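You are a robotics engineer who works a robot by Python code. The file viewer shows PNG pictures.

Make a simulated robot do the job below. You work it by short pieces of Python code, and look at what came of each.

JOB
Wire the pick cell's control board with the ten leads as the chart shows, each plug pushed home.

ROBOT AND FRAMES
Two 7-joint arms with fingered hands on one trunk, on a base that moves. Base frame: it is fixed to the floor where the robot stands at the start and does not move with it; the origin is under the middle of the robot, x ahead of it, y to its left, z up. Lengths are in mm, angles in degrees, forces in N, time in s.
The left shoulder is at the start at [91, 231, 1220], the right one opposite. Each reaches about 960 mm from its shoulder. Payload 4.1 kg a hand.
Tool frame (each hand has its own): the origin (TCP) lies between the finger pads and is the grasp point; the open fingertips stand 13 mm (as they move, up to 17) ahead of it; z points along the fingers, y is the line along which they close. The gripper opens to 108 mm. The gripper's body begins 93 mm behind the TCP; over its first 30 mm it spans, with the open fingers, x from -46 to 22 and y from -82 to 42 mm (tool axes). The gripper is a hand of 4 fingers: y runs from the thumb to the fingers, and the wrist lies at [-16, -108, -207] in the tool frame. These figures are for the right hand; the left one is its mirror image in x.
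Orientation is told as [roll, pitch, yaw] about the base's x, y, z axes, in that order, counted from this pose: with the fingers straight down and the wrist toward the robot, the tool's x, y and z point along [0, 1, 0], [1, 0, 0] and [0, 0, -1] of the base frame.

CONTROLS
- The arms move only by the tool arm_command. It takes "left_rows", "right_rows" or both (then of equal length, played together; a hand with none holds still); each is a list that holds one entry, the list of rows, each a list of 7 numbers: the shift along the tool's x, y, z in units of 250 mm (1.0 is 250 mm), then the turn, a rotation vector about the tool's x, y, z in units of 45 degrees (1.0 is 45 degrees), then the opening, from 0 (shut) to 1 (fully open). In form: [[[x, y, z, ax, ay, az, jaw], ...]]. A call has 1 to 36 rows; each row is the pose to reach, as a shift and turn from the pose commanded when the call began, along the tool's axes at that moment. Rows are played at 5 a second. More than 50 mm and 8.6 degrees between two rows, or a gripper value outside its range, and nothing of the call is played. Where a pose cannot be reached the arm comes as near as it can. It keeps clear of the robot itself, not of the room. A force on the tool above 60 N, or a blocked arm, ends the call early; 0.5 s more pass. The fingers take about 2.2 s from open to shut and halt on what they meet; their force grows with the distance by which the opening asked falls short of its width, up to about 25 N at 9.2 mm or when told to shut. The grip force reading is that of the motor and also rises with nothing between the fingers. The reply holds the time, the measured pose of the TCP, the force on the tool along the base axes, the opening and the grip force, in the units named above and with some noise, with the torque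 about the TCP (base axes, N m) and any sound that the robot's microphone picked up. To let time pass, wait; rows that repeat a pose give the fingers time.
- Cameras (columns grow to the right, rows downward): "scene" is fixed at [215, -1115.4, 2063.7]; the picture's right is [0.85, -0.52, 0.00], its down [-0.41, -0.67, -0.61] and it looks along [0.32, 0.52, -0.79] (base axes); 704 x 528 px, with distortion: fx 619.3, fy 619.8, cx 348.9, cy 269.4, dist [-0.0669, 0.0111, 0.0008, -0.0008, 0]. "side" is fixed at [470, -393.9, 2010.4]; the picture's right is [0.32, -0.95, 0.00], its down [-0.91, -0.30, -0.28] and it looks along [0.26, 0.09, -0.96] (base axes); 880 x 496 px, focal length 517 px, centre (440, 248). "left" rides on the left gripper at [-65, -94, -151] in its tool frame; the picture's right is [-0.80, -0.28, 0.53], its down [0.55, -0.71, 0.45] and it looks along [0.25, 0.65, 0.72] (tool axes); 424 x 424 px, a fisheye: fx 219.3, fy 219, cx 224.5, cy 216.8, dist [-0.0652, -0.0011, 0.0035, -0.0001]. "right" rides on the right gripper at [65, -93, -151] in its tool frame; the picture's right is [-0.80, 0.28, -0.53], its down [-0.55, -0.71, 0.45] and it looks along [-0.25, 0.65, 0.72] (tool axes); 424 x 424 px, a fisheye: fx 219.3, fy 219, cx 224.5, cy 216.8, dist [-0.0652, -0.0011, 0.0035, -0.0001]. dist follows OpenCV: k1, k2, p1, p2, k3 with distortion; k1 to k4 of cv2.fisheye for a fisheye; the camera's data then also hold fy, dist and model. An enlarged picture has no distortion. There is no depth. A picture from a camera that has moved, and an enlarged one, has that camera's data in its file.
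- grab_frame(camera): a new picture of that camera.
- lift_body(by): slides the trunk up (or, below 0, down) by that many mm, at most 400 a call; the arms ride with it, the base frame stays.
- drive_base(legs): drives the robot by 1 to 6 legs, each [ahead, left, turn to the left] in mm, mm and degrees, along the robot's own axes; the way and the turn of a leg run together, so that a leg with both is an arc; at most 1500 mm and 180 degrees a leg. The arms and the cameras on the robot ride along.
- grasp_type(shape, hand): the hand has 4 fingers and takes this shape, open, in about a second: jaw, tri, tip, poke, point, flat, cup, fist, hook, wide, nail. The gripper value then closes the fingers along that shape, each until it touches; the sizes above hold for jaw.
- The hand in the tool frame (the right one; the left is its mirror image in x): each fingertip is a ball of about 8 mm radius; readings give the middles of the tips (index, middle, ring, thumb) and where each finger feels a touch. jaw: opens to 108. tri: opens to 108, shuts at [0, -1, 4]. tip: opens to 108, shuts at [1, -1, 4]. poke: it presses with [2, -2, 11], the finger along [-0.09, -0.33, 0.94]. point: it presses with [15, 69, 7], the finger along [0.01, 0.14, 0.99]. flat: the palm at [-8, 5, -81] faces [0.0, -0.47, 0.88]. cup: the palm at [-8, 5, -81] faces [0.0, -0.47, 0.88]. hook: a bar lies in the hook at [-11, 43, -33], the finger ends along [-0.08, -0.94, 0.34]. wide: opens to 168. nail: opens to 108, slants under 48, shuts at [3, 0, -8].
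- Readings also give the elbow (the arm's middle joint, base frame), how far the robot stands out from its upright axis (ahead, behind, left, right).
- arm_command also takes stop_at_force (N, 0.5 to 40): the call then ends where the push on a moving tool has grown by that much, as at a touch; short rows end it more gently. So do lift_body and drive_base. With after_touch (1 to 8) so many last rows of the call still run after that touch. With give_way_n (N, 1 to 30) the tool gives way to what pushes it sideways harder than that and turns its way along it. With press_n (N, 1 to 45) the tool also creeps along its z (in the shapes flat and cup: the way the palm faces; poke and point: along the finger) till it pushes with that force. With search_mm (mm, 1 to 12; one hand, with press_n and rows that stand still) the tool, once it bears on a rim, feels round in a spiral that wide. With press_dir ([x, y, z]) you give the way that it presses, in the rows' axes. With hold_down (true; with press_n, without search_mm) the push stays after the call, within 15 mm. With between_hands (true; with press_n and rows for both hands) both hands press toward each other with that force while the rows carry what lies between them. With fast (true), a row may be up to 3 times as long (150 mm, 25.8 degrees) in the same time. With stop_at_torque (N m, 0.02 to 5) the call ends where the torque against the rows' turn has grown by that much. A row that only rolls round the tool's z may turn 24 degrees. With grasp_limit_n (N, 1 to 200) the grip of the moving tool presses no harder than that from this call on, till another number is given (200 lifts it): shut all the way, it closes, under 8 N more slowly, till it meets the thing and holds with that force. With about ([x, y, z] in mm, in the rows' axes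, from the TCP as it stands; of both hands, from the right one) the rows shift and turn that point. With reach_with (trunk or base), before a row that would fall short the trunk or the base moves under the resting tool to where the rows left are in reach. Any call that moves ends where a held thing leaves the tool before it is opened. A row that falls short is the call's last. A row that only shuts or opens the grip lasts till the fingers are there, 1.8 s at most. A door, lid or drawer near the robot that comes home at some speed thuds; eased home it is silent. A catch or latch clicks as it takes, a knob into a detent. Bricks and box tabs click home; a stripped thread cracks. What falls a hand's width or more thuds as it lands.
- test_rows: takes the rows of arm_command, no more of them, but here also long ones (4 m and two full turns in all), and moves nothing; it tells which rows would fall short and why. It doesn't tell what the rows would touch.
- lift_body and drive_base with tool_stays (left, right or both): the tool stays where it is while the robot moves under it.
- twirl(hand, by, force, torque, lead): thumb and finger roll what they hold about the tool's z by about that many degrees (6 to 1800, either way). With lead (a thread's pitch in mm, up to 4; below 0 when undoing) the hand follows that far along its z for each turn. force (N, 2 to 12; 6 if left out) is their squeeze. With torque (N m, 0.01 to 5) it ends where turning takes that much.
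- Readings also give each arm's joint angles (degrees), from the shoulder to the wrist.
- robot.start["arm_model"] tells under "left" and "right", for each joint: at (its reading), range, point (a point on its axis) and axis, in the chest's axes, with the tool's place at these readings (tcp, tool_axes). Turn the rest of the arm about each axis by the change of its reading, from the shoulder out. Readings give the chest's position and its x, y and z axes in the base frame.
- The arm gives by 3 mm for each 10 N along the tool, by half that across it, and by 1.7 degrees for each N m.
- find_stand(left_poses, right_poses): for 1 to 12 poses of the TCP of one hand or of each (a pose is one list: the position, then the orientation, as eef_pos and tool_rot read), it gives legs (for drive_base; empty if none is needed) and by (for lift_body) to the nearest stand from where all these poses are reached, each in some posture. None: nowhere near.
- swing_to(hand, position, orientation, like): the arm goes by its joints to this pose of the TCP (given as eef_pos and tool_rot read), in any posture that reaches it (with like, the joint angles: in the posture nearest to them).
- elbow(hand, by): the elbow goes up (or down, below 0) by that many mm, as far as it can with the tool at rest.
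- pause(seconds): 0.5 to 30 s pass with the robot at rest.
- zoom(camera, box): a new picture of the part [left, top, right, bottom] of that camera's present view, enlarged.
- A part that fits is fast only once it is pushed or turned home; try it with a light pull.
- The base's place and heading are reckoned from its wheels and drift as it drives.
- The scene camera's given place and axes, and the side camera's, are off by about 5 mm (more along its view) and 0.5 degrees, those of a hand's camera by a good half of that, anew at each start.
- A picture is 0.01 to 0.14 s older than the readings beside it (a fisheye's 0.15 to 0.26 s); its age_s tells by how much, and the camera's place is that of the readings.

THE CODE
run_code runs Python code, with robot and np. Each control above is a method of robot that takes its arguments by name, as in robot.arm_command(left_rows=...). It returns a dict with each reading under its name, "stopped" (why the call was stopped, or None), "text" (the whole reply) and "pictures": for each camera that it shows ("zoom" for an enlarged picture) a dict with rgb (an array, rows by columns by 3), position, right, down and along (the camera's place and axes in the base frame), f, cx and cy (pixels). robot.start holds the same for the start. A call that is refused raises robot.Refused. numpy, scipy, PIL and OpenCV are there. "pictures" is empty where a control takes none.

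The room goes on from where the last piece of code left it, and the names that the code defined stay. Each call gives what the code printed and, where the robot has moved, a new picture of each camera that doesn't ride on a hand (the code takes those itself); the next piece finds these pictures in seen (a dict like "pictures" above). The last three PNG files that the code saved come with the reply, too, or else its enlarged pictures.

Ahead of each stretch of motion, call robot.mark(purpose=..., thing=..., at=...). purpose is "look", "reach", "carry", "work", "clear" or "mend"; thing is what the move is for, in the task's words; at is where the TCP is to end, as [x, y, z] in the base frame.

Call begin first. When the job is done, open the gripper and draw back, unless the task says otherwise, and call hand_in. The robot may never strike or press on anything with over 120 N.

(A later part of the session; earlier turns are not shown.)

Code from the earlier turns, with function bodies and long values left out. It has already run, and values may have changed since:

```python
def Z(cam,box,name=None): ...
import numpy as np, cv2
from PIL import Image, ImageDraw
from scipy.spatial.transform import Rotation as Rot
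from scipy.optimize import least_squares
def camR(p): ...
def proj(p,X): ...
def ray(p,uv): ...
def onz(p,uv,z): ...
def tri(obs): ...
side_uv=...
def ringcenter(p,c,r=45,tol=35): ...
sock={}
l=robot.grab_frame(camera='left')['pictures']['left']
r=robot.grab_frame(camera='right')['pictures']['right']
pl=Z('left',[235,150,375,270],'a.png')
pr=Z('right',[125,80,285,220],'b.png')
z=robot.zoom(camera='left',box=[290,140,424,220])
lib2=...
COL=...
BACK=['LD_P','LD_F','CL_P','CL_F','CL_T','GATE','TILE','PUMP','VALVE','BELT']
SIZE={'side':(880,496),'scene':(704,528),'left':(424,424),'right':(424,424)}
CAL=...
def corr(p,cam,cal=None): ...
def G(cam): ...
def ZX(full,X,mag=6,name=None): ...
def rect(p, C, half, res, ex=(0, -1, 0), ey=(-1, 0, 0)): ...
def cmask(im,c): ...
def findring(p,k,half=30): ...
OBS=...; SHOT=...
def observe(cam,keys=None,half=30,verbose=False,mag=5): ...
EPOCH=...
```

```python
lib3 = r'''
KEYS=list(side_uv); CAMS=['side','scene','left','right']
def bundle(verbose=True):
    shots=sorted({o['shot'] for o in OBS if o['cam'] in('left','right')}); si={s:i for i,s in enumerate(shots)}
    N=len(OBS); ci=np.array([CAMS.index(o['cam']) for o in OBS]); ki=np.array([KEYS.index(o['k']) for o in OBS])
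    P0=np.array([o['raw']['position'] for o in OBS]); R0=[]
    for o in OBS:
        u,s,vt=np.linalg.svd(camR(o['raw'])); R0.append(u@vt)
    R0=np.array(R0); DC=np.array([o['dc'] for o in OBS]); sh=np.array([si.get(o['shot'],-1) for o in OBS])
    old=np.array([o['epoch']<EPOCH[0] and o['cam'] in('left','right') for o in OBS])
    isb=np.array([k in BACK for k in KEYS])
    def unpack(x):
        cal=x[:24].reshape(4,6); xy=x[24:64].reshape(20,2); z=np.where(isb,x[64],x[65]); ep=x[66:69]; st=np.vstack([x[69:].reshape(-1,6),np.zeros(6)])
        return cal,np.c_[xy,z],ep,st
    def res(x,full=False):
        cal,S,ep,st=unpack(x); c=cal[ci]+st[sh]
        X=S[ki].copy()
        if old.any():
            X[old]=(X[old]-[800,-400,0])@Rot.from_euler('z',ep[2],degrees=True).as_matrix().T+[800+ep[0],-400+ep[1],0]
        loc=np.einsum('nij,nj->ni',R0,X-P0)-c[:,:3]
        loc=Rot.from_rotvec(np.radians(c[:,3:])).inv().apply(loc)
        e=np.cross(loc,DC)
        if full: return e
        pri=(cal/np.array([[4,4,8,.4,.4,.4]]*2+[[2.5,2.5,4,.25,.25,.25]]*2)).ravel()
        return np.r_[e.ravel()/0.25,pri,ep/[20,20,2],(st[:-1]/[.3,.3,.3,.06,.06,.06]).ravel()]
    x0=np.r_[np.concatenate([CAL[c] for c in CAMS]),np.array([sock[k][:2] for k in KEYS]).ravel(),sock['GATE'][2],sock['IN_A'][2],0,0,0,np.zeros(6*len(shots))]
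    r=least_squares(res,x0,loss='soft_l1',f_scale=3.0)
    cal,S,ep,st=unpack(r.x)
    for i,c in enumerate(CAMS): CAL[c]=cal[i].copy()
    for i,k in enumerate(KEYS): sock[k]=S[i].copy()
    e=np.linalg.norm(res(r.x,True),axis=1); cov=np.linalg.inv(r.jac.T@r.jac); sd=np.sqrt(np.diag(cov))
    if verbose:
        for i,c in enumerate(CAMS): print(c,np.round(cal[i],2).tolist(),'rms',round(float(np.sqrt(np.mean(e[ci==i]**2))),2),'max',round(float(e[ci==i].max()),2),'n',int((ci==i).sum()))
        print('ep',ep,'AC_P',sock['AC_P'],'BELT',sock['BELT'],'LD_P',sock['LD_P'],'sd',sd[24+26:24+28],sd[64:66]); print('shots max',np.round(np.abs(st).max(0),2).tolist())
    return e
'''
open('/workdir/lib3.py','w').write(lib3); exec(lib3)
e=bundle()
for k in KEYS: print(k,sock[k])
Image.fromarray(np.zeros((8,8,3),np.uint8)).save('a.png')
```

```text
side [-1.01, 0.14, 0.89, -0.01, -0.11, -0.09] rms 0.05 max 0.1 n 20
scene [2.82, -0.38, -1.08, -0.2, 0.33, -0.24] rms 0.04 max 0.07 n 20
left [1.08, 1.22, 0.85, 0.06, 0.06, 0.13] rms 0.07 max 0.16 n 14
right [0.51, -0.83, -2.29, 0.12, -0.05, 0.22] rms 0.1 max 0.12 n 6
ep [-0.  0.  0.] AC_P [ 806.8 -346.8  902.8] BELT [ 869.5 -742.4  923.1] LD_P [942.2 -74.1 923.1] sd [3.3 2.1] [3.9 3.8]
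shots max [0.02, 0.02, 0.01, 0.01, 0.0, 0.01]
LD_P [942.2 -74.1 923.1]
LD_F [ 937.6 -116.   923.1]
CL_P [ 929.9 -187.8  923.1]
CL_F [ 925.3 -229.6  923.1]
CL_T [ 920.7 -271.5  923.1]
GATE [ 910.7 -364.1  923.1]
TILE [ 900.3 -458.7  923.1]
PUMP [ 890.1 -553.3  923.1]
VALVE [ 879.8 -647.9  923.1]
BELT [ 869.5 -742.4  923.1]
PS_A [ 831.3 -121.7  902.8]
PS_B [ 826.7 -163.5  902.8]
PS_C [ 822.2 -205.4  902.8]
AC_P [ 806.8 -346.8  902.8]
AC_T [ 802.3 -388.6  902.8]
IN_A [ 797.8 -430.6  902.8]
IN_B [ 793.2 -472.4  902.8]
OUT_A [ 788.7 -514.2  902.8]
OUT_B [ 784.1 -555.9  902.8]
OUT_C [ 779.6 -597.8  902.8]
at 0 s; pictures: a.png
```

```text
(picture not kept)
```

```python
side=G('side'); scene=G('scene')
# table height from colour-mask agreement of cords between the two views
C=np.array([600,-450,860.])
ps=ZX(side,C,3); pc=ZX(scene,C,3)
for z in np.arange(856,876,2.):
    a,_=rect(ps,[600,-450,z],120,0.5); b,_=rect(pc,[600,-450,z],120,0.5)
    ma=cmask(a,'r')|cmask(a,'b'); mb=cmask(b,'r')|cmask(b,'b'); print(z,round((ma&mb).sum()/(ma|mb).sum(),3))
def mosaic(cam,z,x0=380,x1=1060,y0=-960,y1=160,res=0.7,mag=3):
    full=G(cam); Cc=[(x0+x1)/2,(y0+y1)/2,z]; out,X=rect(full,Cc,((y1-y0)/2,(x1-x0)/2),res)
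    W,H=SIZE[cam]; best=np.full(out.shape[:2],1e9)
    for x in np.arange(x0+90,x1,170):
        for y in np.arange(y0+110,y1,220):
            p=ZX(full,[x,y,z],mag); im,_=rect(p,Cc,((y1-y0)/2,(x1-x0)/2),res)
            uv=proj(p,X.reshape(-1,3)).reshape(X.shape[:2]+(2,)); h,w=p['rgb'].shape[:2]
            d=np.maximum(np.abs(uv[...,0]/w-.5),np.abs(uv[...,1]/h-.5)); m=(d<0.49)&(d<best); out[m]=im[m]; best[m]=d[m]
    I=Image.fromarray(out); D=ImageDraw.Draw(I)
    for x in np.arange(np.ceil(x0/100)*100,x1,100):
        D.text((2,(x1-x)/res-5),str(int(x)),fill=(255,255,255))
        for y in np.arange(np.ceil(y0/100)*100,y1,100):
            u,v=(y1-y)/res,(x1-x)/res; D.line([u-4,v,u+4,v],fill=(255,255,255)); D.line([u,v-4,u,v+4],fill=(255,255,255))
    for y in np.arange(np.ceil(y0/100)*100,y1,100): D.text(((y1-y)/res-10,2),str(int(y)),fill=(255,255,255))
    return I
mosaic('side',866).save('a.png')
```

```text
856.0 0.424
858.0 0.577
860.0 0.691
862.0 0.701
864.0 0.612
866.0 0.489
868.0 0.366
870.0 0.276
872.0 0.214
874.0 0.17
at 0 s; pictures: a.png
```

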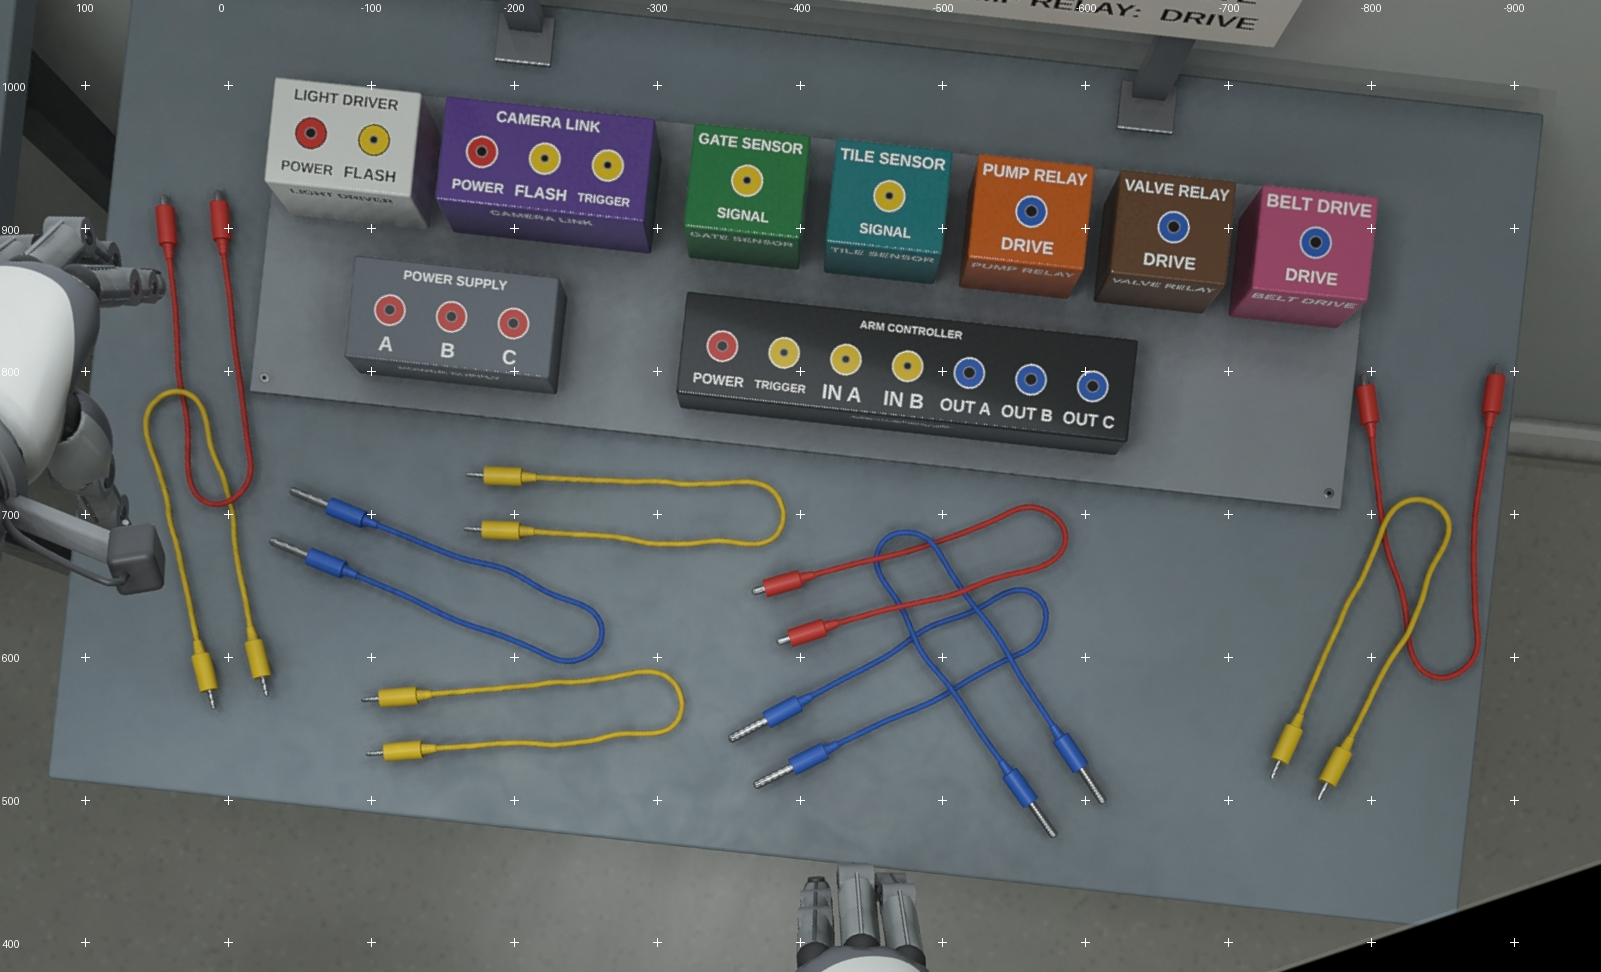

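```python
def plan(cam,C,half=35,res=0.15,mag=6,full=None,grid=10):
    full=full or G(cam); p=ZX(full,C,mag); im,X=rect(p,C,half,res); im=im.copy()
    if grid:
        for a in np.arange(-(half//grid)*grid,half+1,grid):
            for b in np.arange(-(half//grid)*grid,half+1,grid):
                cv2.circle(im,(int(round((a+half)/res)),int(round((b+half)/res))),2 if (a or b) else 4,(255,255,255),-1)
    return im
pts=[[727,-192,865.5],[652,-388,865.5],[560,-380,865.5]]
Image.fromarray(np.vstack([np.hstack([plan(c,P) for P in pts]) for c in('side','scene')])).save('a.png')
Image.fromarray(np.hstack([plan(c,[650,-495,861],60,0.2,grid=0) for c in('side','scene')])).save('b.png')
Image.fromarray(np.vstack([np.hstack([plan(c,P,70,0.3,grid=0) for P in ([750,20,861],[650,-830,861])]) for c in('side','scene')])).save('c.png')
```

```text
at 0 s; pictures: a.png, b.png, c.png
```

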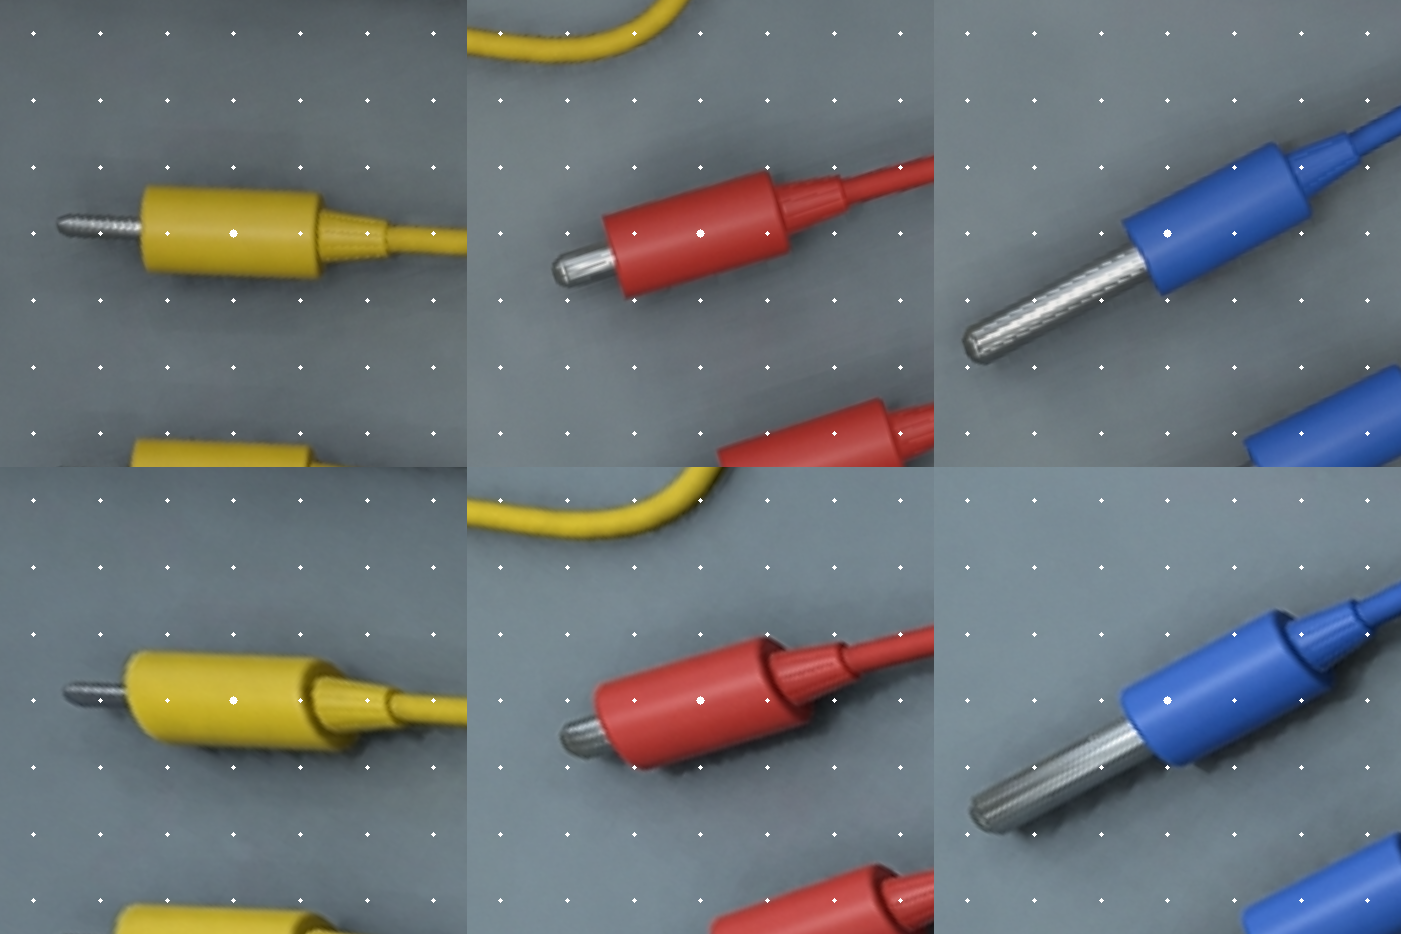

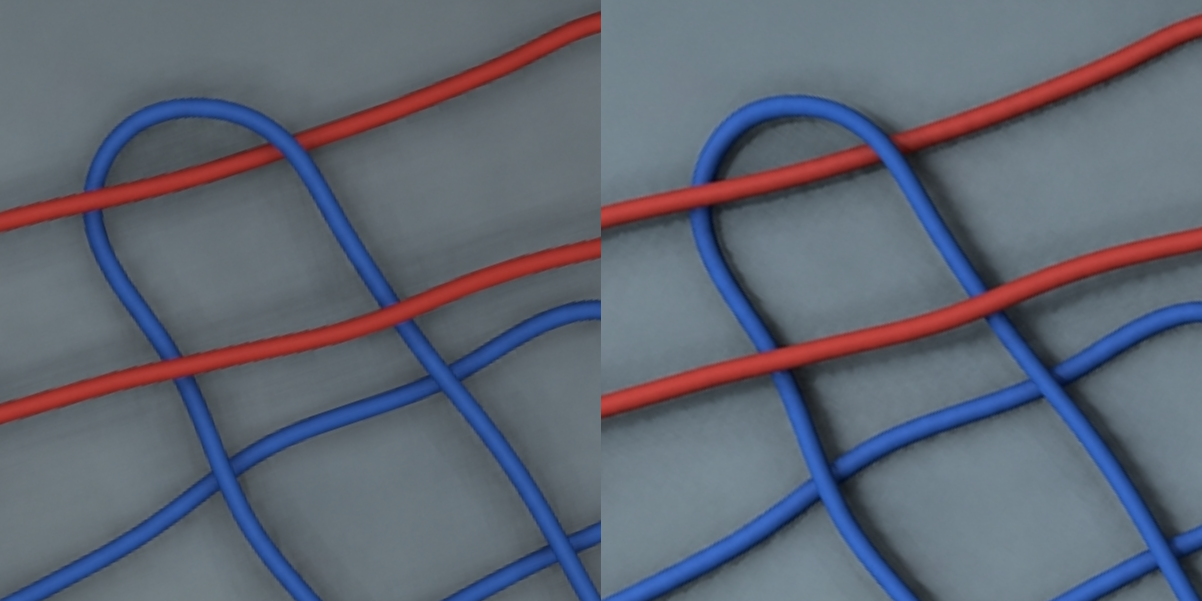

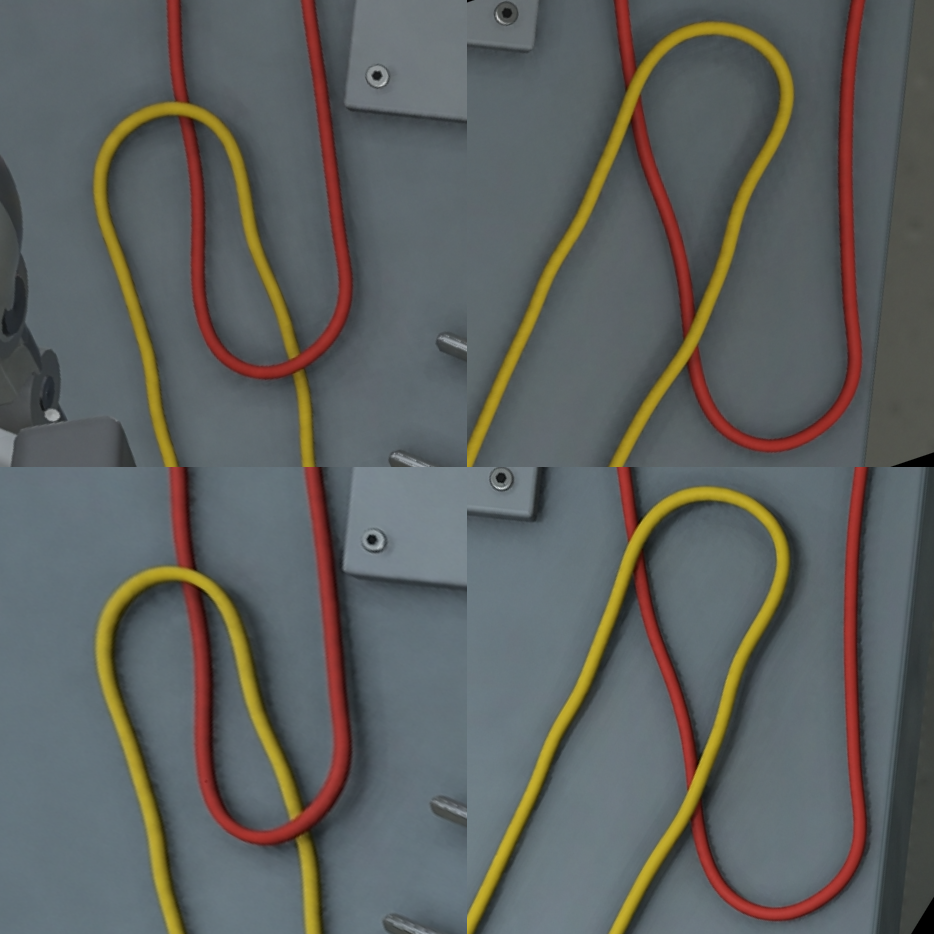

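```python
lib4 = r'''
AM=robot.start['arm_model']
R00=np.array([[0,1,0],[1,0,0],[0,0,-1.]]).T
def rpy2R(r): return Rot.from_euler('xyz',r,degrees=True).as_matrix()@R00
def R2rpy(R): return Rot.from_matrix(R@R00.T).as_euler('xyz',degrees=True)
def unit(v): v=np.asarray(v,float); return v/np.linalg.norm(v)
def rod(a,t):
    K=np.array([[0,-a[2],a[1]],[a[2],0,-a[0]],[-a[1],a[0],0]]); return np.eye(3)+np.sin(t)*K+(1-np.cos(t))*K@K
MOD={}
for h in('left','right'):
    m=AM[h]; u,s,vt=np.linalg.svd(np.array(m['tool_axes']).T)
    MOD[h]=dict(at=np.array(m['at']),rg=np.array(m['range']),pt=np.array(m['point']),ax=np.array([unit(a) for a in m['axis']]),tcp=np.array(m['tcp']),R=u@vt)
def fk(h,q):
    m=MOD[h]; R=np.eye(3); t=np.zeros(3); P=np.zeros((7,3)); A=np.zeros((7,3)); dq=np.radians(q-m['at'])
    for i in range(7):
        P[i]=R@m['pt'][i]+t; A[i]=R@m['ax'][i]; Ri=rod(m['ax'][i],dq[i]); t=R@(m['pt'][i]-Ri@m['pt'][i])+t; R=R@Ri
    return R@m['tcp']+t,R@m['R'],P,A
def logR(R):
    c=np.clip((np.trace(R)-1)/2,-1,1); a=np.arccos(c); v=np.array([R[2,1]-R[1,2],R[0,2]-R[2,0],R[1,0]-R[0,1]])
    if a>3.1: return Rot.from_matrix(R).as_rotvec()
    return v*(0.5 if a<1e-6 else a/(2*np.sin(a)))
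def margin(h,q): rg=MOD[h]['rg']; return np.minimum(q-rg[:,0],rg[:,1]-q)
def ik(h,p,R,q0,it=60,ns=1.0):
    rg=MOD[h]['rg']; q=np.array(q0,float); mid=rg.mean(1); hw=(rg[:,1]-rg[:,0])/2
    for i in range(it):
        x,Rx,P,A=fk(h,q); e=np.r_[(p-x)/300,logR(R@Rx.T)]; J=np.vstack([np.cross(A,x-P).T/300,A.T])
        Ji=J.T@np.linalg.inv(J@J.T+1e-3*np.eye(6)); d=Ji@e
        if i<it-5:
            g=-((q-mid)/hw)**5*0.25*ns; d=d+g-Ji@(J@g)
        n=np.abs(d).max(); d*=min(1,0.3/max(n,1e-9)); q=np.clip(q+np.degrees(d),rg[:,0]+1,rg[:,1]-1)
    x,Rx,P,A=fk(h,q); return q,np.linalg.norm(p-x)+np.degrees(np.linalg.norm(logR(R@Rx.T)))*3,P
SG={'right':1,'left':-1}
def pin_t(h,th,ch=1): t=np.radians(th); return np.array([-SG[h]*ch*np.sin(t),0,np.cos(t)])
def dn_t(h,th,ch=1): t=np.radians(th); return np.array([SG[h]*ch*np.cos(t),0,np.sin(t)])
def frame(a,b): a=unit(a); b=unit(np.asarray(b,float)-a*(a@np.asarray(b,float))); return np.array([a,b,np.cross(a,b)]).T
def hv(a): a=np.radians(a); return np.array([np.cos(a),np.sin(a),0])
DOWN=np.array([0,0,-1.])
def Rpick(h,az,th,ch=1): return frame(hv(az),DOWN)@frame(pin_t(h,th,ch),dn_t(h,th,ch)).T
def Rins(h,az,th,ch=1,pin=None):
    # az: horizontal direction in which the fingers (tool z) point
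    return frame(DOWN,hv(az))@frame(pin_t(h,th,ch) if pin is None else pin,[0,0,1.]).T
'''
open('/workdir/lib4.py','w').write(lib4); exec(lib4)
lib5 = r'''
PINL={'y':14.,'r':9.5,'b':30.}; PINR={'y':1.75,'r':2.75,'b':3.175}
def cylpts(C,u,a,b,r0,r1=None,n=32):
    r1=r0 if r1 is None else r1; F=frame(u,[0.3,0.2,0.9] if abs(u[2])<0.8 else [1,0,0]); t=np.linspace(0,2*np.pi,n,endpoint=False)
    c=np.outer(np.cos(t),F[:,1])+np.outer(np.sin(t),F[:,2]); return np.vstack([C+u*a+c*r0,C+u*b+c*r1])
def plugpolys(p,C,u,col):
    out=[]
    for a,b,r0,r1 in((-13,13,6.5,6.5),(-23,-13,2.7,3.8),(13,13+PINL[col],PINR[col],PINR[col])):
        out.append(cv2.convexHull(proj(p,cylpts(C,u,a,b,r0,r1)).astype(np.float32))[:,0])
    return out
def drawplug(im,p,C,u,col,c=(255,255,255),sc=1):
    for q in plugpolys(p,C,u,col): cv2.polylines(im,[np.int32((q*sc-0.5)*16)],True,c,1,cv2.LINE_AA,4)
def sdf(m):
    m=m.astype(np.uint8); return cv2.GaussianBlur(np.where(m>0,0.5-cv2.distanceTransform(m,cv2.DIST_L2,5),cv2.distanceTransform(1-m,cv2.DIST_L2,5)-0.5).astype(np.float32),(0,0),0.8)
from scipy.ndimage import map_coordinates
def silpts(p,C,u):
    v=unit(C-p['position']); n=unit(np.cross(u,v)); w=np.cross(n,u); w=w*np.sign(w@v)  # w: away from camera, across the axis
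    s=np.linspace(-11,11,10)[:,None]; L=[C+u*s+n*6.5,C+u*s-n*6.5]
    t=np.radians(np.linspace(-75,75,10))[:,None]; sg=np.sign(u@v) or 1
    far=C+sg*13*u+6.5*(np.cos(t)*(-w)+np.sin(t)*n); near=C-sg*13*u+6.5*(np.cos(t)*w+np.sin(t)*n)
    keep=np.abs(np.sin(t[:,0]))>0.62
    if sg>0: L+=[far,near[keep]]
    else: L+=[near,far[keep]]
    s=np.linspace(-21.5,-18,3)[:,None]; r=3.8+(s+13)*0.11; L+=[C+u*s+n*r,C+u*s-n*r]
    return np.vstack(L)
def fitplug(ps,C0,u0,col,zfix=None,flat=False,prior=6.,fs=0.25):
    C0=np.array(C0,float); u0=unit(u0); F=frame(u0,[0,0,1.] if abs(u0[2])<0.9 else [1.,0,0])
    D=[sdf(cv2.morphologyEx(cmask(p['rgb'],col).astype(np.uint8),cv2.MORPH_CLOSE,np.ones((3,3),np.uint8))) for p in ps]
    def up(x): return C0+x[:3],unit(u0+F[:,1]*x[3]/57.3+F[:,2]*x[4]/57.3)
    def res(x):
        C,u=up(x); r=[]
        for p,d in zip(ps,D):
            uv=proj(p,silpts(p,C,u))-0.5; sc=((C-p['position'])@p['along'])/p['f']
            r.append(map_coordinates(d,[uv[:,1],uv[:,0]],order=1,mode='nearest')*sc)
        r.append(x[:3]/prior*0.2); r.append(x[3:]/20*0.2)
        if zfix is not None: r.append(np.repeat((C[2]-zfix)*0.3,20))
        if flat: r.append(np.repeat(u[2]*10,20))
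        return np.concatenate(r)
    x=np.zeros(5)
    for f,l in((2.,'soft_l1'),(0.6,'cauchy'),(fs,'cauchy')):
        x=least_squares(res,x,loss=l,f_scale=f,diff_step=None,x_scale=1.0,jac=lambda x:np.array([(res(x+e*0.05)-res(x-e*0.05))/0.1 for e in np.eye(5)]).T,max_nfev=40).x
    C,u=up(x); r=res(x)[:42*len(ps)]
    return C,u,float(np.mean(np.abs(r)<0.4))
def crop(p,C,mm=40,size=400,plugs=(),pts=()):
    uv=proj(p,C)[0]; sc=((C-p['position'])@p['along'])/p['f']; h=mm/sc; k=size/(2*h)
    M=np.array([[k,0,size/2-k*uv[0]+(k-1)*0.5],[0,k,size/2-k*uv[1]+(k-1)*0.5]]); im=cv2.warpAffine(p['rgb'],M,(size,size),flags=cv2.INTER_CUBIC)
    q=dict(p); q['f']=p['f']*k; q['cx']=(p['cx']-uv[0])*k+size/2; q['cy']=(p['cy']-uv[1])*k+size/2
    if 'fy' in q: q['fy']=p['fy']*k
    for C1,u1,col in plugs: drawplug(im,q,C1,u1,col)
    for P in pts:
        a=proj(q,P)[0]-0.5; cv2.circle(im,(int(a[0]*16),int(a[1]*16)),32,(0,255,0),-1,cv2.LINE_AA,4)
    return im
def az(u): return float(np.degrees(np.arctan2(u[1],u[0])))
'''
open('/workdir/lib5.py','w').write(lib5); exec(lib5)
px={'R1a':(166,225,0),'R1b':(220,220,2),'Y1a':(204,671,192),'Y1b':(258,657,192),'B1a':(344,511,67),'B1b':(325,563,67),'Y2a':(502,476,88),'Y2b':(500,530,88),'Y3a':(398,697,93),'Y3b':(402,750,93),
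'R2a':(782,583,105),'R2b':(807,632,106),'B2a':(782,711,118),'B2b':(809,759,115),'B3a':(1019,787,214),'B3b':(1071,752,213),'Y4a':(1287,743,156),'Y4b':(1335,766,154),'R3a':(1367,403,7),'R3b':(1494,393,-5)}
PL={}; tiles=[]
for k,(u,v,a) in px.items():
    C=np.array([1060-v*0.7,160-u*0.7,865.]); ps=[ZX(side,C),ZX(scene,C)]; col=k[0].lower()
    C,uu,q=fitplug(ps,C,hv(a),col); PL[k]=(C,uu); print(k,C,round(az(uu),1),round(np.degrees(np.arcsin(uu[2])),1),round(q,2))
    tiles.append(np.hstack([crop(p,C,35,160,[(C,uu,col)]) for p in ps]))
Image.fromarray(np.vstack([np.hstack(tiles[i*4:i*4+4]) for i in range(5)])).save('a.png')
```

```text
R1a [903.2  44.9 862.9] 5.1 -0.1 0.93
R1b [906.4   7.  863. ] 5.5 -1.1 0.94
Y1a [590.4  18.4 861.7] -166.1 -0.2 0.8
Y1b [599.7 -19.  862.3] -166.2 0.6 0.83
B1a [702.2 -81.6 862.4] 67.8 -1.4 0.93
B1b [666.9 -67.4 862.4] 67.8 -2.5 0.9
Y2a [ 727.6 -192.1  863.8] 86.3 -4.1 0.92
Y2b [ 689.7 -190.4  863.4] 86.5 -4.5 0.87
Y3a [ 572.8 -118.5  863. ] 94.0 -3.8 0.87
Y3b [ 534.8 -122.2  865.1] 93.3 -13.4 0.77
R2a [ 652.3 -387.5  863.4] 105.0 -3.1 0.89
R2b [ 617.8 -404.7  863.6] 107.0 -4.4 0.92
B2a [ 562.6 -387.6  862.9] 118.0 -0.0 0.93
B2b [ 529.3 -405.8  862.8] 116.6 -0.6 0.92
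B3a [ 509.  -554.2  862.6] -144.1 -0.6 0.88
B3b [ 533.6 -589.5  863.3] -146.0 -0.1 0.87
Y4a [ 539.8 -741.7  862.8] 155.6 -0.2 0.9
Y4b [ 524.  -775.7  862.8] 152.6 -0.5 0.92
R3a [ 777.7 -797.9  863.2] 8.4 0.4 0.95
R3b [ 784.8 -886.5  863. ] -8.0 -0.3 0.92
at 0 s; pictures: a.png
```

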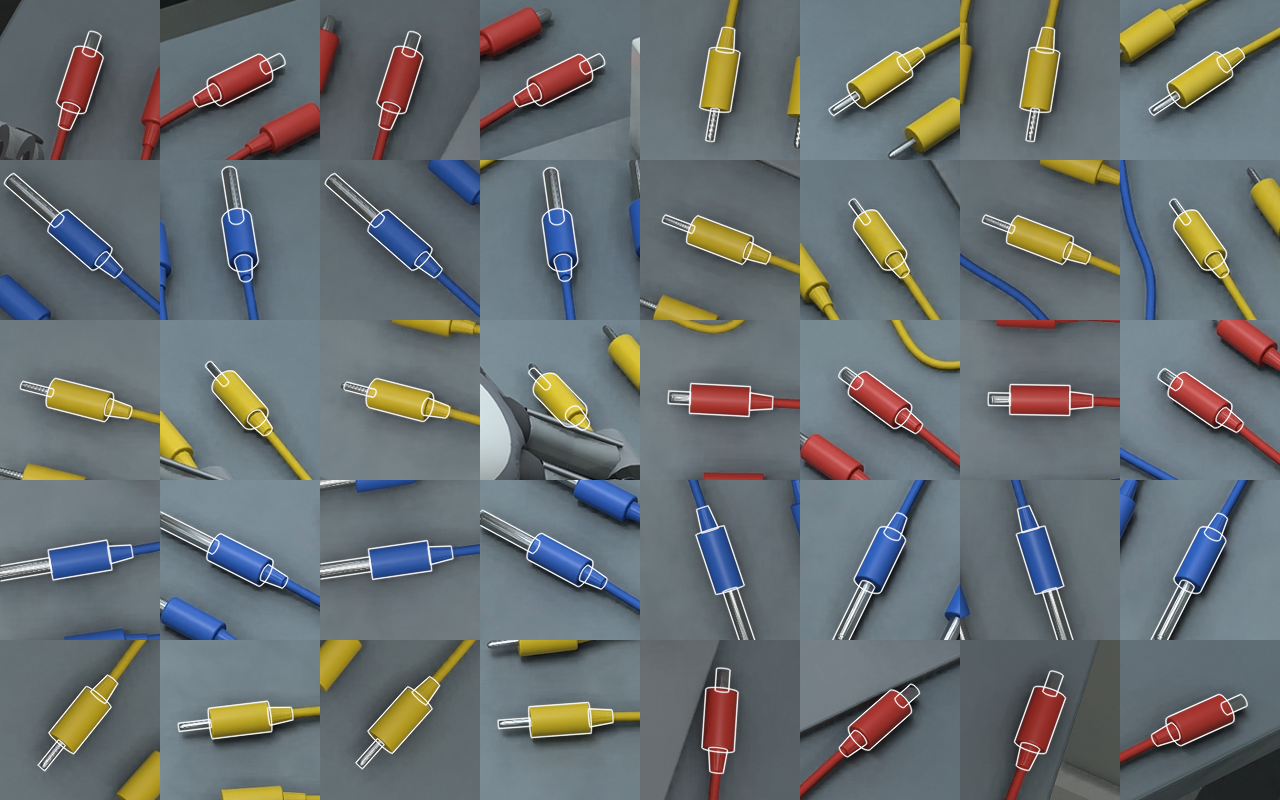

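```python
import time
def tochest(st,p,R):
    Rz=rod(np.array([0,0,1.]),np.radians(st[2])); o=np.array([st[0],st[1],1193.2+st[3]]); return Rz.T@(p-o),Rz.T@R
rng=np.random.default_rng(0)
SEEDS={'right':[[30,50,30,80,-60,60,-100],[40,50,0,80,0,0,0],[40,50,30,80,60,-60,60],[40,50,30,80,-90,60,60],[40,50,30,80,90,60,0],[40,50,30,80,-90,-60,0]]}
SEEDS['left']=SEEDS['right']
print(fk('left',np.array(robot.start['left_joint angles']))[:2]); 
def best(h,st,p,R):
    pc,Rc=tochest(st,p,R); b=(-1,None,None)
    for s in seeds[h]:
        q,e,P=ik(h,pc,Rc,s,40)
        if e<2:
            m=margin(h,q).min()
            if m>b[0]: b=(m,q,P)
    return b
# mirror check
for h in('left','right'):
    for q in ([0,0,0,5,0,0,0],[40,40,0,80,0,0,0],[40,40,30,80,0,0,0],[40,40,0,80,30,0,0],[40,40,0,80,0,30,0],[40,40,0,80,0,0,30]):
        x,R,P,A=fk(h,np.array(q,float)); print(h,q,'el',P[3],'wr',P[5],'tcp',x,'y',np.round(R[:,1],2).tolist(),'z',np.round(R[:,2],2).tolist())
```

```text
(array([674.3, -60.6,  17.1]), array([[ 0.,  1.,  0.],
       [ 1., -0., -0.],
       [-0.,  0., -1.]]))
left [0, 0, 0, 5, 0, 0, 0] el [  98.7  240.9 -382.8] wr [  97.1  305.4 -714.5] tcp [  79.9  288.5 -947.4] y [0.85, -0.0, -0.53] z [-0.53, -0.0, -0.85]
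left [40, 40, 0, 80, 0, 0, 0] el [ 331.6  455.6 -189.8] wr [612.  498.1  -6. ] tcp [830.5 488.5  77.5] y [0.15, -0.53, 0.83] z [0.96, 0.29, 0.01]
left [40, 40, 30, 80, 0, 0, 0] el [ 324.4  468.9 -183.7] wr [509.3 645.6  37.2] tcp [683.3 729.2 169.7] y [-0.01, -0.22, 0.97] z [0.8, 0.58, 0.14]
left [40, 40, 0, 80, 30, 0, 0] el [ 331.6  455.6 -189.8] wr [628.9 510.8 -32.3] tcp [845.7 479.7  50.6] y [0.1, -0.15, 0.98] z [0.99, 0.01, -0.1]
left [40, 40, 0, 80, 0, 30, 0] el [ 331.6  455.6 -189.8] wr [612.  498.1  -6. ] tcp [766.  417.  150.6] y [-0.34, -0.61, 0.72] z [0.9, -0.01, 0.43]
left [40, 40, 0, 80, 0, 0, 30] el [ 331.6  455.6 -189.8] wr [612.  498.1  -6. ] tcp [828.8 467.   76.8] y [0.1, -0.15, 0.98] z [0.99, 0.01, -0.1]
right [0, 0, 0, 5, 0, 0, 0] el [  98.8 -237.6 -381.7] wr [  97.3 -303.5 -713.2] tcp [  80.2 -287.8 -946.2] y [0.85, -0.0, -0.53] z [-0.53, -0.0, -0.85]
right [40, 40, 0, 80, 0, 0, 0] el [ 331.6 -451.4 -187.8] wr [ 612.  -493.1   -3.8] tcp [ 830.5 -483.2   79.9] y [0.15, 0.54, 0.83] z [0.96, -0.29, 0.01]
right [40, 40, 30, 80, 0, 0, 0] el [ 324.4 -464.7 -181.6] wr [ 509.3 -640.5   40.1] tcp [ 683.2 -723.6  173.1] y [-0.01, 0.23, 0.97] z [0.8, -0.58, 0.15]
right [40, 40, 0, 80, 30, 0, 0] el [ 331.6 -451.4 -187.8] wr [ 629.  -505.9  -30. ] tcp [ 845.7 -474.6   52.9] y [0.1, 0.15, 0.98] z [0.99, -0.01, -0.1]
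right [40, 40, 0, 80, 0, 30, 0] el [ 331.6 -451.4 -187.8] wr [ 612.  -493.1   -3.8] tcp [ 765.9 -411.4  152.7] y [-0.34, 0.61, 0.71] z [0.9, 0.01, 0.43]
right [40, 40, 0, 80, 0, 0, 30] el [ 331.6 -451.4 -187.8] wr [ 612.  -493.1   -3.8] tcp [ 828.8 -461.8   79.1] y [0.1, 0.15, 0.98] z [0.99, -0.01, -0.1]
at 0 s; pictures: none, as the robot has not moved
```

```python
sd=[[40,50,0,80,-70,50,-100],[40,50,0,80,-70,50,60],[40,50,0,80,70,50,-100],[40,50,0,80,70,50,60],[40,50,0,80,70,-60,60],[40,50,0,80,-70,-60,-60],[40,50,0,80,70,-60,-100],[40,50,0,80,-70,-60,100]]
seeds={'left':sd,'right':sd}
def sols(h,st,p,R):
    pc,Rc=tochest(st,p,R); out=[]
    for s in sd:
        q,e,P=ik(h,pc,Rc,s,35)
        if e<2 and not any(np.abs(q-o[1]).max()<40 for o in out): out.append((margin(h,q).min(),q,P[3]))
    return sorted(out,key=lambda o:-o[0])
t0=time.time(); st=(120,-400,-6,0)
for k in ['R1a','Y1a','B1a','Y2a','Y3a','R2a','B2a','B3a','Y4a','R3a']:
    C,u=PL[k]
    for h in('left','right'):
        for ch in(1,-1):
            s=sols(h,st,C,Rpick(h,az(u),50,ch))
            if s: print(k,h,ch,' | '.join(f"{o[0]:.0f} {np.round(o[1]).astype(int).tolist()} el{np.round(o[2]).astype(int).tolist()}" for o in s[:2]))
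for k in ['LD_P','PS_B','GATE','IN_B','OUT_C','BELT']:
    for h in('left','right'):
        for a in(-6,-6-45*-SG[h],-6+90*SG[h]):
            s=sols(h,st,sock[k]+[0,0,13],Rins(h,a,50))
            if s: print(k,h,a,' | '.join(f"{o[0]:.0f} {np.round(o[1]).astype(int).tolist()} el{np.round(o[2]).astype(int).tolist()}" for o in s[:2]))
print(time.time()-t0)
```

```text
R1a left 1 61 [34, 63, -26, 73, 103, -50, -99] el[255, 557, -123] | 54 [48, 71, -73, 56, -18, 39, 37] el[274, 565, -64]
R1a left -1 28 [36, 5, 24, 74, -44, -70, 100] el[323, 261, -292] | 25 [72, 63, -92, 75, -139, 71, -18] el[359, 508, 4]
Y1a left 1 14 [82, 70, -112, 104, 105, -101, 140] el[340, 523, 59] | 12 [79, 69, -112, 80, -81, 103, -63] el[342, 523, 43]
Y1a left -1 25 [36, 78, -65, 66, -39, 90, 104] el[215, 594, -59] | 19 [24, 73, -28, 84, 127, -96, -47] el[194, 593, -95]
B1a left 1 20 [7, 7, -4, 124, -18, -85, -27] el[148, 282, -374] | 16 [14, 52, -38, 128, -2, -88, 24] el[175, 524, -238]
B1a left -1 13 [85, 46, -114, 76, -86, 102, 41] el[436, 398, 27] | 8 [82, 49, -106, 101, 96, -107, -115] el[425, 419, 16]
B1a right 1 4 [79, -19, -48, 30, 102, -71, -130] el[383, -11, -89]
B1a right -1 10 [100, -13, -100, 61, -136, 55, -27] el[400, -7, 7] | 7 [53, -16, -73, 69, -3, -72, 127] el[333, -60, -225]
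Y2a left 1 29 [93, 45, -112, 106, -132, 86, -98] el[440, 377, 76] | 17 [19, 3, -21, 107, -38, -98, 1] el[223, 242, -352]
Y2a left -1 9 [87, 30, -109, 73, 118, -106, -111] el[467, 297, 11] | 4 [84, 29, -112, 49, -71, 111, 46] el[465, 301, -17]
Y2a right -1 25 [46, 2, -62, 89, 9, -61, 97] el[351, -182, -261] | 16 [75, 12, -78, 81, -148, 48, -66] el[454, -201, -91]
Y3a left 1 15 [-2, -6, -16, 129, -52, -95, -12] el[84, 190, -380] | 13 [93, 49, -121, 131, -132, 99, -73] el[428, 404, 77]
Y3a left -1 18 [84, 52, -106, 112, 117, -97, -87] el[417, 433, 34] | 14 [80, 51, -109, 90, -70, 101, 72] el[414, 438, 7]
Y3a right 1 15 [70, -8, -60, 64, 108, -80, -128] el[408, -85, -135] | 14 [72, -9, -73, 40, -58, 80, 27] el[403, -70, -130]
Y3a right -1 19 [39, -4, -74, 100, 0, -70, 101] el[304, -152, -295] | 8 [78, 4, -84, 95, -156, 60, -52] el[445, -138, -86]
R2a left 1 23 [104, 11, -117, 83, -98, 92, -82] el[457, 146, 79] | 21 [103, 13, -119, 107, 82, -94, 120] el[460, 162, 80]
R2a left -1 5 [84, 13, -93, 60, 129, -110, -83] el[466, 193, -35] | 4 [84, 11, -111, 38, -48, 111, 72] el[462, 186, -51]
R2a right 1 20 [74, 20, -87, 51, -45, 95, 4] el[457, -249, -86] | 14 [67, 19, -58, 72, 118, -101, -148] el[445, -260, -121]
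R2a right -1 42 [52, 41, -63, 102, -121, 36, -118] el[377, -422, -152] | 26 [29, 25, -46, 118, 37, -61, 61] el[281, -360, -297]
B2a left 1 25 [109, 7, -118, 113, 100, -90, 137] el[443, 113, 106] | 21 [106, 7, -119, 89, -83, 94, -65] el[449, 119, 84]
B2a left -1 19 [80, 23, -103, 66, -45, 96, 96] el[465, 267, -47] | 17 [77, 25, -83, 85, 129, -98, -58] el[461, 281, -58]
B2a right 1 24 [75, 24, -92, 70, -47, 91, 5] el[459, -271, -73] | 16 [66, 23, -64, 90, 121, -99, -146] el[441, -285, -122]
B2a right -1 34 [50, 45, -66, 110, -112, 34, -131] el[360, -446, -153] | 16 [34, 39, -61, 128, 42, -50, 64] el[298, -433, -241]
B3a left 1 20 [81, 11, -98, 63, -45, 95, -3] el[461, 187, -60] | 11 [71, 12, -70, 83, 122, -104, -153] el[449, 206, -110]
B3a left -1 37 [91, 33, -110, 105, -119, 1, -101] el[464, 313, 38] | 24 [55, 36, -72, 104, -100, 35, -148] el[393, 393, -160]
B3a right 1 24 [108, 14, -120, 120, 106, -87, 146] el[454, -154, 114] | 21 [103, 16, -120, 97, -79, 94, -54] el[463, -173, 82]
B3a right -1 27 [73, 38, -97, 81, -48, 88, 108] el[438, -369, -57] | 23 [67, 39, -75, 100, 126, -92, -47] el[426, -384, -81]
Y4a right 1 20 [92, 50, -117, 102, 121, -95, 151] el[426, -404, 77] | 13 [85, 51, -115, 81, -68, 102, -48] el[419, -424, 38]
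Y4a right -1 39 [42, 70, -65, 82, -44, 76, 123] el[261, -562, -83] | 29 [28, 62, -29, 100, 119, -86, -27] el[234, -554, -144]
R3a left 1 11 [79, -12, -88, 46, 30, -40, 17] el[399, 47, -104] | 7 [83, -14, -69, 29, -136, 36, 165] el[400, 31, -72]
R3a right 1 54 [34, 54, -32, 67, -67, 61, 53] el[278, -517, -164] | 53 [36, 60, -33, 91, 105, -54, -103] el[271, -537, -134]
R3a right -1 33 [20, 12, -10, 100, -23, -82, 102] el[235, -299, -341] | 14 [70, 61, -86, 100, -150, 77, -19] el[366, -495, -8]
LD_P left -6 28 [35, 5, 9, 82, -37, -72, 105] el[323, 254, -292] | 19 [81, 59, -95, 83, -145, 72, -11] el[388, 475, 38]
LD_P left -51 53 [27, 38, -8, 91, 26, -54, 81] el[267, 457, -251] | 38 [40, 65, -37, 76, -126, 32, -93] el[273, 556, -99]
LD_P left -96 46 [46, 44, -5, 54, 88, -69, 6] el[350, 467, -147] | 33 [66, 60, -102, 42, 13, 49, 139] el[359, 503, -40]
PS_B left -6 22 [88, 55, -122, 118, 31, -91, -150] el[406, 448, 54] | 21 [87, 54, -105, 105, -143, 90, 10] el[412, 438, 57]
PS_B left -51 29 [14, 30, -11, 115, 10, -65, 90] el[191, 421, -317] | 14 [21, 57, -17, 107, -150, 54, -79] el[211, 547, -187]
PS_B left -96 47 [23, 47, -8, 97, 79, -57, 33] el[234, 506, -227] | 30 [53, 75, -82, 86, -3, 19, 142] el[270, 572, -33]
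PS_B right 39 10 [102, -13, -104, 48, -129, 64, -13] el[399, -4, 19] | 6 [106, -12, -123, 68, 51, -63, -166] el[401, -8, 33]
PS_B right 84 27 [79, 8, -75, 58, -137, 30, -75] el[454, -161, -71] | 21 [57, -2, -58, 70, 16, -44, 101] el[388, -143, -206]
GATE left -6 32 [97, 23, -110, 69, -124, 83, 4] el[470, 234, 64] | 18 [98, 25, -122, 90, 55, -85, -154] el[469, 247, 65]
GATE left -51 36 [34, 13, -24, 94, -6, -68, 100] el[317, 290, -293] | 12 [99, 42, -135, 98, 9, -48, -156] el[443, 358, 99]
GATE left -96 58 [45, 37, -34, 86, 64, -46, 53] el[361, 417, -189] | 19 [97, 43, -128, 65, -132, -20, -47] el[443, 363, 92]
GATE right -6 5 [94, -18, -98, 8, -127, 82, -20] el[382, 10, -35] | 1 [75, -22, -50, 19, -8, -90, 166] el[364, 1, -112]
GATE right 39 25 [97, 15, -103, 67, -139, 57, -15] el[467, -175, 50] | 20 [49, -3, -41, 71, -17, -70, 121] el[362, -152, -242]
GATE right 84 44 [69, 25, -66, 55, -97, 24, -128] el[449, -291, -97] | 30 [51, 7, -31, 74, 36, -50, 63] el[390, -219, -222]
IN_B left -6 24 [103, 8, -114, 74, -113, 91, 18] el[454, 128, 69] | 22 [103, 10, -120, 96, 67, -93, -140] el[458, 143, 70]
IN_B left -51 26 [27, 3, -37, 103, -22, -78, 108] el[263, 226, -333] | 15 [101, 29, -132, 112, 17, -70, -152] el[464, 273, 91]
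IN_B left -96 46 [53, 44, -55, 88, -118, 31, -111] el[378, 439, -137] | 39 [32, 19, -29, 105, 35, -59, 65] el[303, 332, -294]
IN_B right -6 24 [103, 9, -114, 75, -114, 91, 19] el[456, -130, 71] | 22 [103, 11, -121, 98, 66, -93, -139] el[459, -145, 72]
IN_B right 39 26 [26, 3, -36, 104, -22, -78, 107] el[261, -227, -333] | 15 [100, 30, -132, 112, 16, -69, -152] el[463, -276, 91]
IN_B right 84 48 [53, 44, -55, 88, -116, 30, -112] el[374, -439, -135] | 39 [31, 20, -29, 105, 36, -59, 65] el[301, -334, -292]
OUT_C left -6 16 [100, -7, -115, 72, 71, -97, -150] el[423, 47, 19] | 14 [101, -9, -108, 47, -113, 94, 7] el[413, 30, 19]
OUT_C left -51 22 [100, 13, -106, 86, -142, 71, 1] el[462, 163, 67] | 18 [106, 12, -129, 100, 32, -68, -151] el[456, 149, 91]
OUT_C left -96 37 [41, 14, -44, 96, 24, -54, 82] el[349, 277, -267] | 30 [60, 29, -58, 82, -134, 36, -95] el[422, 341, -142]
OUT_C right -6 25 [100, 26, -115, 92, -123, 90, 22] el[466, -243, 86] | 22 [99, 29, -124, 112, 53, -93, -138] el[466, -265, 79]
OUT_C right 39 31 [20, 13, -26, 113, -11, -74, 98] el[231, -301, -342] | 14 [94, 49, -133, 117, 1, -64, -157] el[425, -404, 82]
OUT_C right 84 36 [29, 39, -27, 108, 54, -50, 61] el[275, -450, -246] | 33 [88, 59, -114, 88, -119, -8, -77] el[391, -461, 72]
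BELT left -51 13 [97, -10, -102, 31, -127, 52, -30] el[413, 31, -1] | 7 [68, -16, -56, 39, -8, -64, 141] el[377, 45, -149]
BELT left -96 26 [77, 3, -68, 30, -93, 22, -131] el[446, 143, -86] | 22 [67, -1, -55, 52, 36, -34, 85] el[422, 138, -145]
BELT right -6 29 [92, 43, -106, 81, -135, 80, 1] el[446, -361, 65] | 20 [36, -3, -3, 80, -46, -80, 116] el[319, -189, -291]
BELT right 39 47 [29, 25, -15, 97, 9, -63, 91] el[289, -375, -285] | 15 [46, 56, -41, 90, -149, 49, -69] el[320, -509, -116]
BELT right 84 57 [40, 40, -15, 78, 77, -58, 29] el[334, -443, -194] | 34 [78, 61, -113, 73, 35, 23, 123] el[374, -487, 19]
9.6412353515625
at 0 s; pictures: none, as the robot has not moved
```

```python
def fam(h,st,p,R):
    pc,Rc=tochest(st,p,R); b=(-9,None,None)
    for s in ([90,35,-100,85,-100,85,-40],[50,60,-70,60,-50,50,30]):
        q,e,P=ik(h,pc,Rc,s,35)
        if e<2 and q[5]>0 and margin(h,q).min()>b[0]: b=(margin(h,q).min(),q,P[3])
    return b
poses=[(k,'left',PL[k][0],Rpick('left',az(PL[k][1]),50)) for k in['R1a','Y1a','B1a','Y2a','Y3b','R2a','B2b']]+[(k,'right',PL[k][0],Rpick('right',az(PL[k][1]),50)) for k in['B3a','Y4a','R3a']]
poses+=[(k,'left',sock[k]+[0,0,50],Rins('left',a,50)) for k,a in[('LD_P',-20),('PS_A',-20),('GATE',-15),('IN_A',-15),('OUT_C',-25),('PUMP',-30),('VALVE',-40)]]
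poses+=[(k,'right',sock[k]+[0,0,50],Rins('right',a,50)) for k,a in[('BELT',0),('OUT_B',0),('TILE',10),('AC_P',15),('PS_C',30)]]
print(' '*24,' '.join(f'{p[0]:>5}' for p in poses))
for st in [(x,y,-6,l) for x in(100,170) for y in(-380,-450) for l in(0,80,160)]:
    print(f'{str(st):24}',' '.join(f'{fam(h,st,p,R)[0]:5.0f}' for k,h,p,R in poses))
Z('side',[150,330,450,496],'a.png'); Z('scene',[0,250,400,528],'b.png')
```

```text
R1a   Y1a   B1a   Y2a   Y3b   R2a   B2b   B3a   Y4a   R3a  LD_P  PS_A  GATE  IN_A OUT_C  PUMP VALVE  BELT OUT_B  TILE  AC_P  PS_C
(100, -380, -6, 0)          48    12    10    31    12    23    21    21    12    61    21    15    36    31    22    31    21    30    30    37    29    17
(100, -380, -6, 80)         37    16     3    29    17    23    19    21    15    52    15     9    33    30    17    25    15    26    29    34    24    11
(100, -380, -6, 160)        16    19    -9    26    16    24    18    20    17    37    10     4    31    29    12    18    -9    23    27    28    19     4
(100, -450, -6, 0)          32    12     7    29     7    24    23    20    13    69    20    12    35    31    31    37    33    34    29    29    19     4
(100, -450, -6, 80)         16    17    -9    24    16    25    22    19    15    61    13     4    31    29    26    33    27    30    30    24    14    -9
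(100, -450, -6, 160)        -9    20    -9    20    15    26    21    18    16    49     6    -9    28    27    21    29    21    27    28    17     8    -9
(170, -380, -6, 0)          68    14     7    28     4    23    21    23    15    65    16    13    33    28    20    32    24    27    27    35    28    18
(170, -380, -6, 80)         60    18    -9    25    11    22    17    23    18    69     9     6    31    28    16    27    19    22    26    32    23    12
(170, -380, -6, 160)        47    22    -9    23    10    22    15    21    21    58     4     1    29    26    11    21    12    18    24    30    19     7
(170, -450, -6, 0)          57    13     2    26    -9    24    25    23    17    57    15     8    34    27    28    36    34    32    27    33    20     8
(170, -450, -6, 80)         48    19    -9    22     9    24    23    22    19    65     7    -9    30    26    23    32    28    28    27    28    15     2
(170, -450, -6, 160)        31    23    -9    18     9    24    20    19    21    66    -9    -9    27    24    19    29    23    24    25    23    10    -9
at 0 s; pictures: a.png, b.png
```

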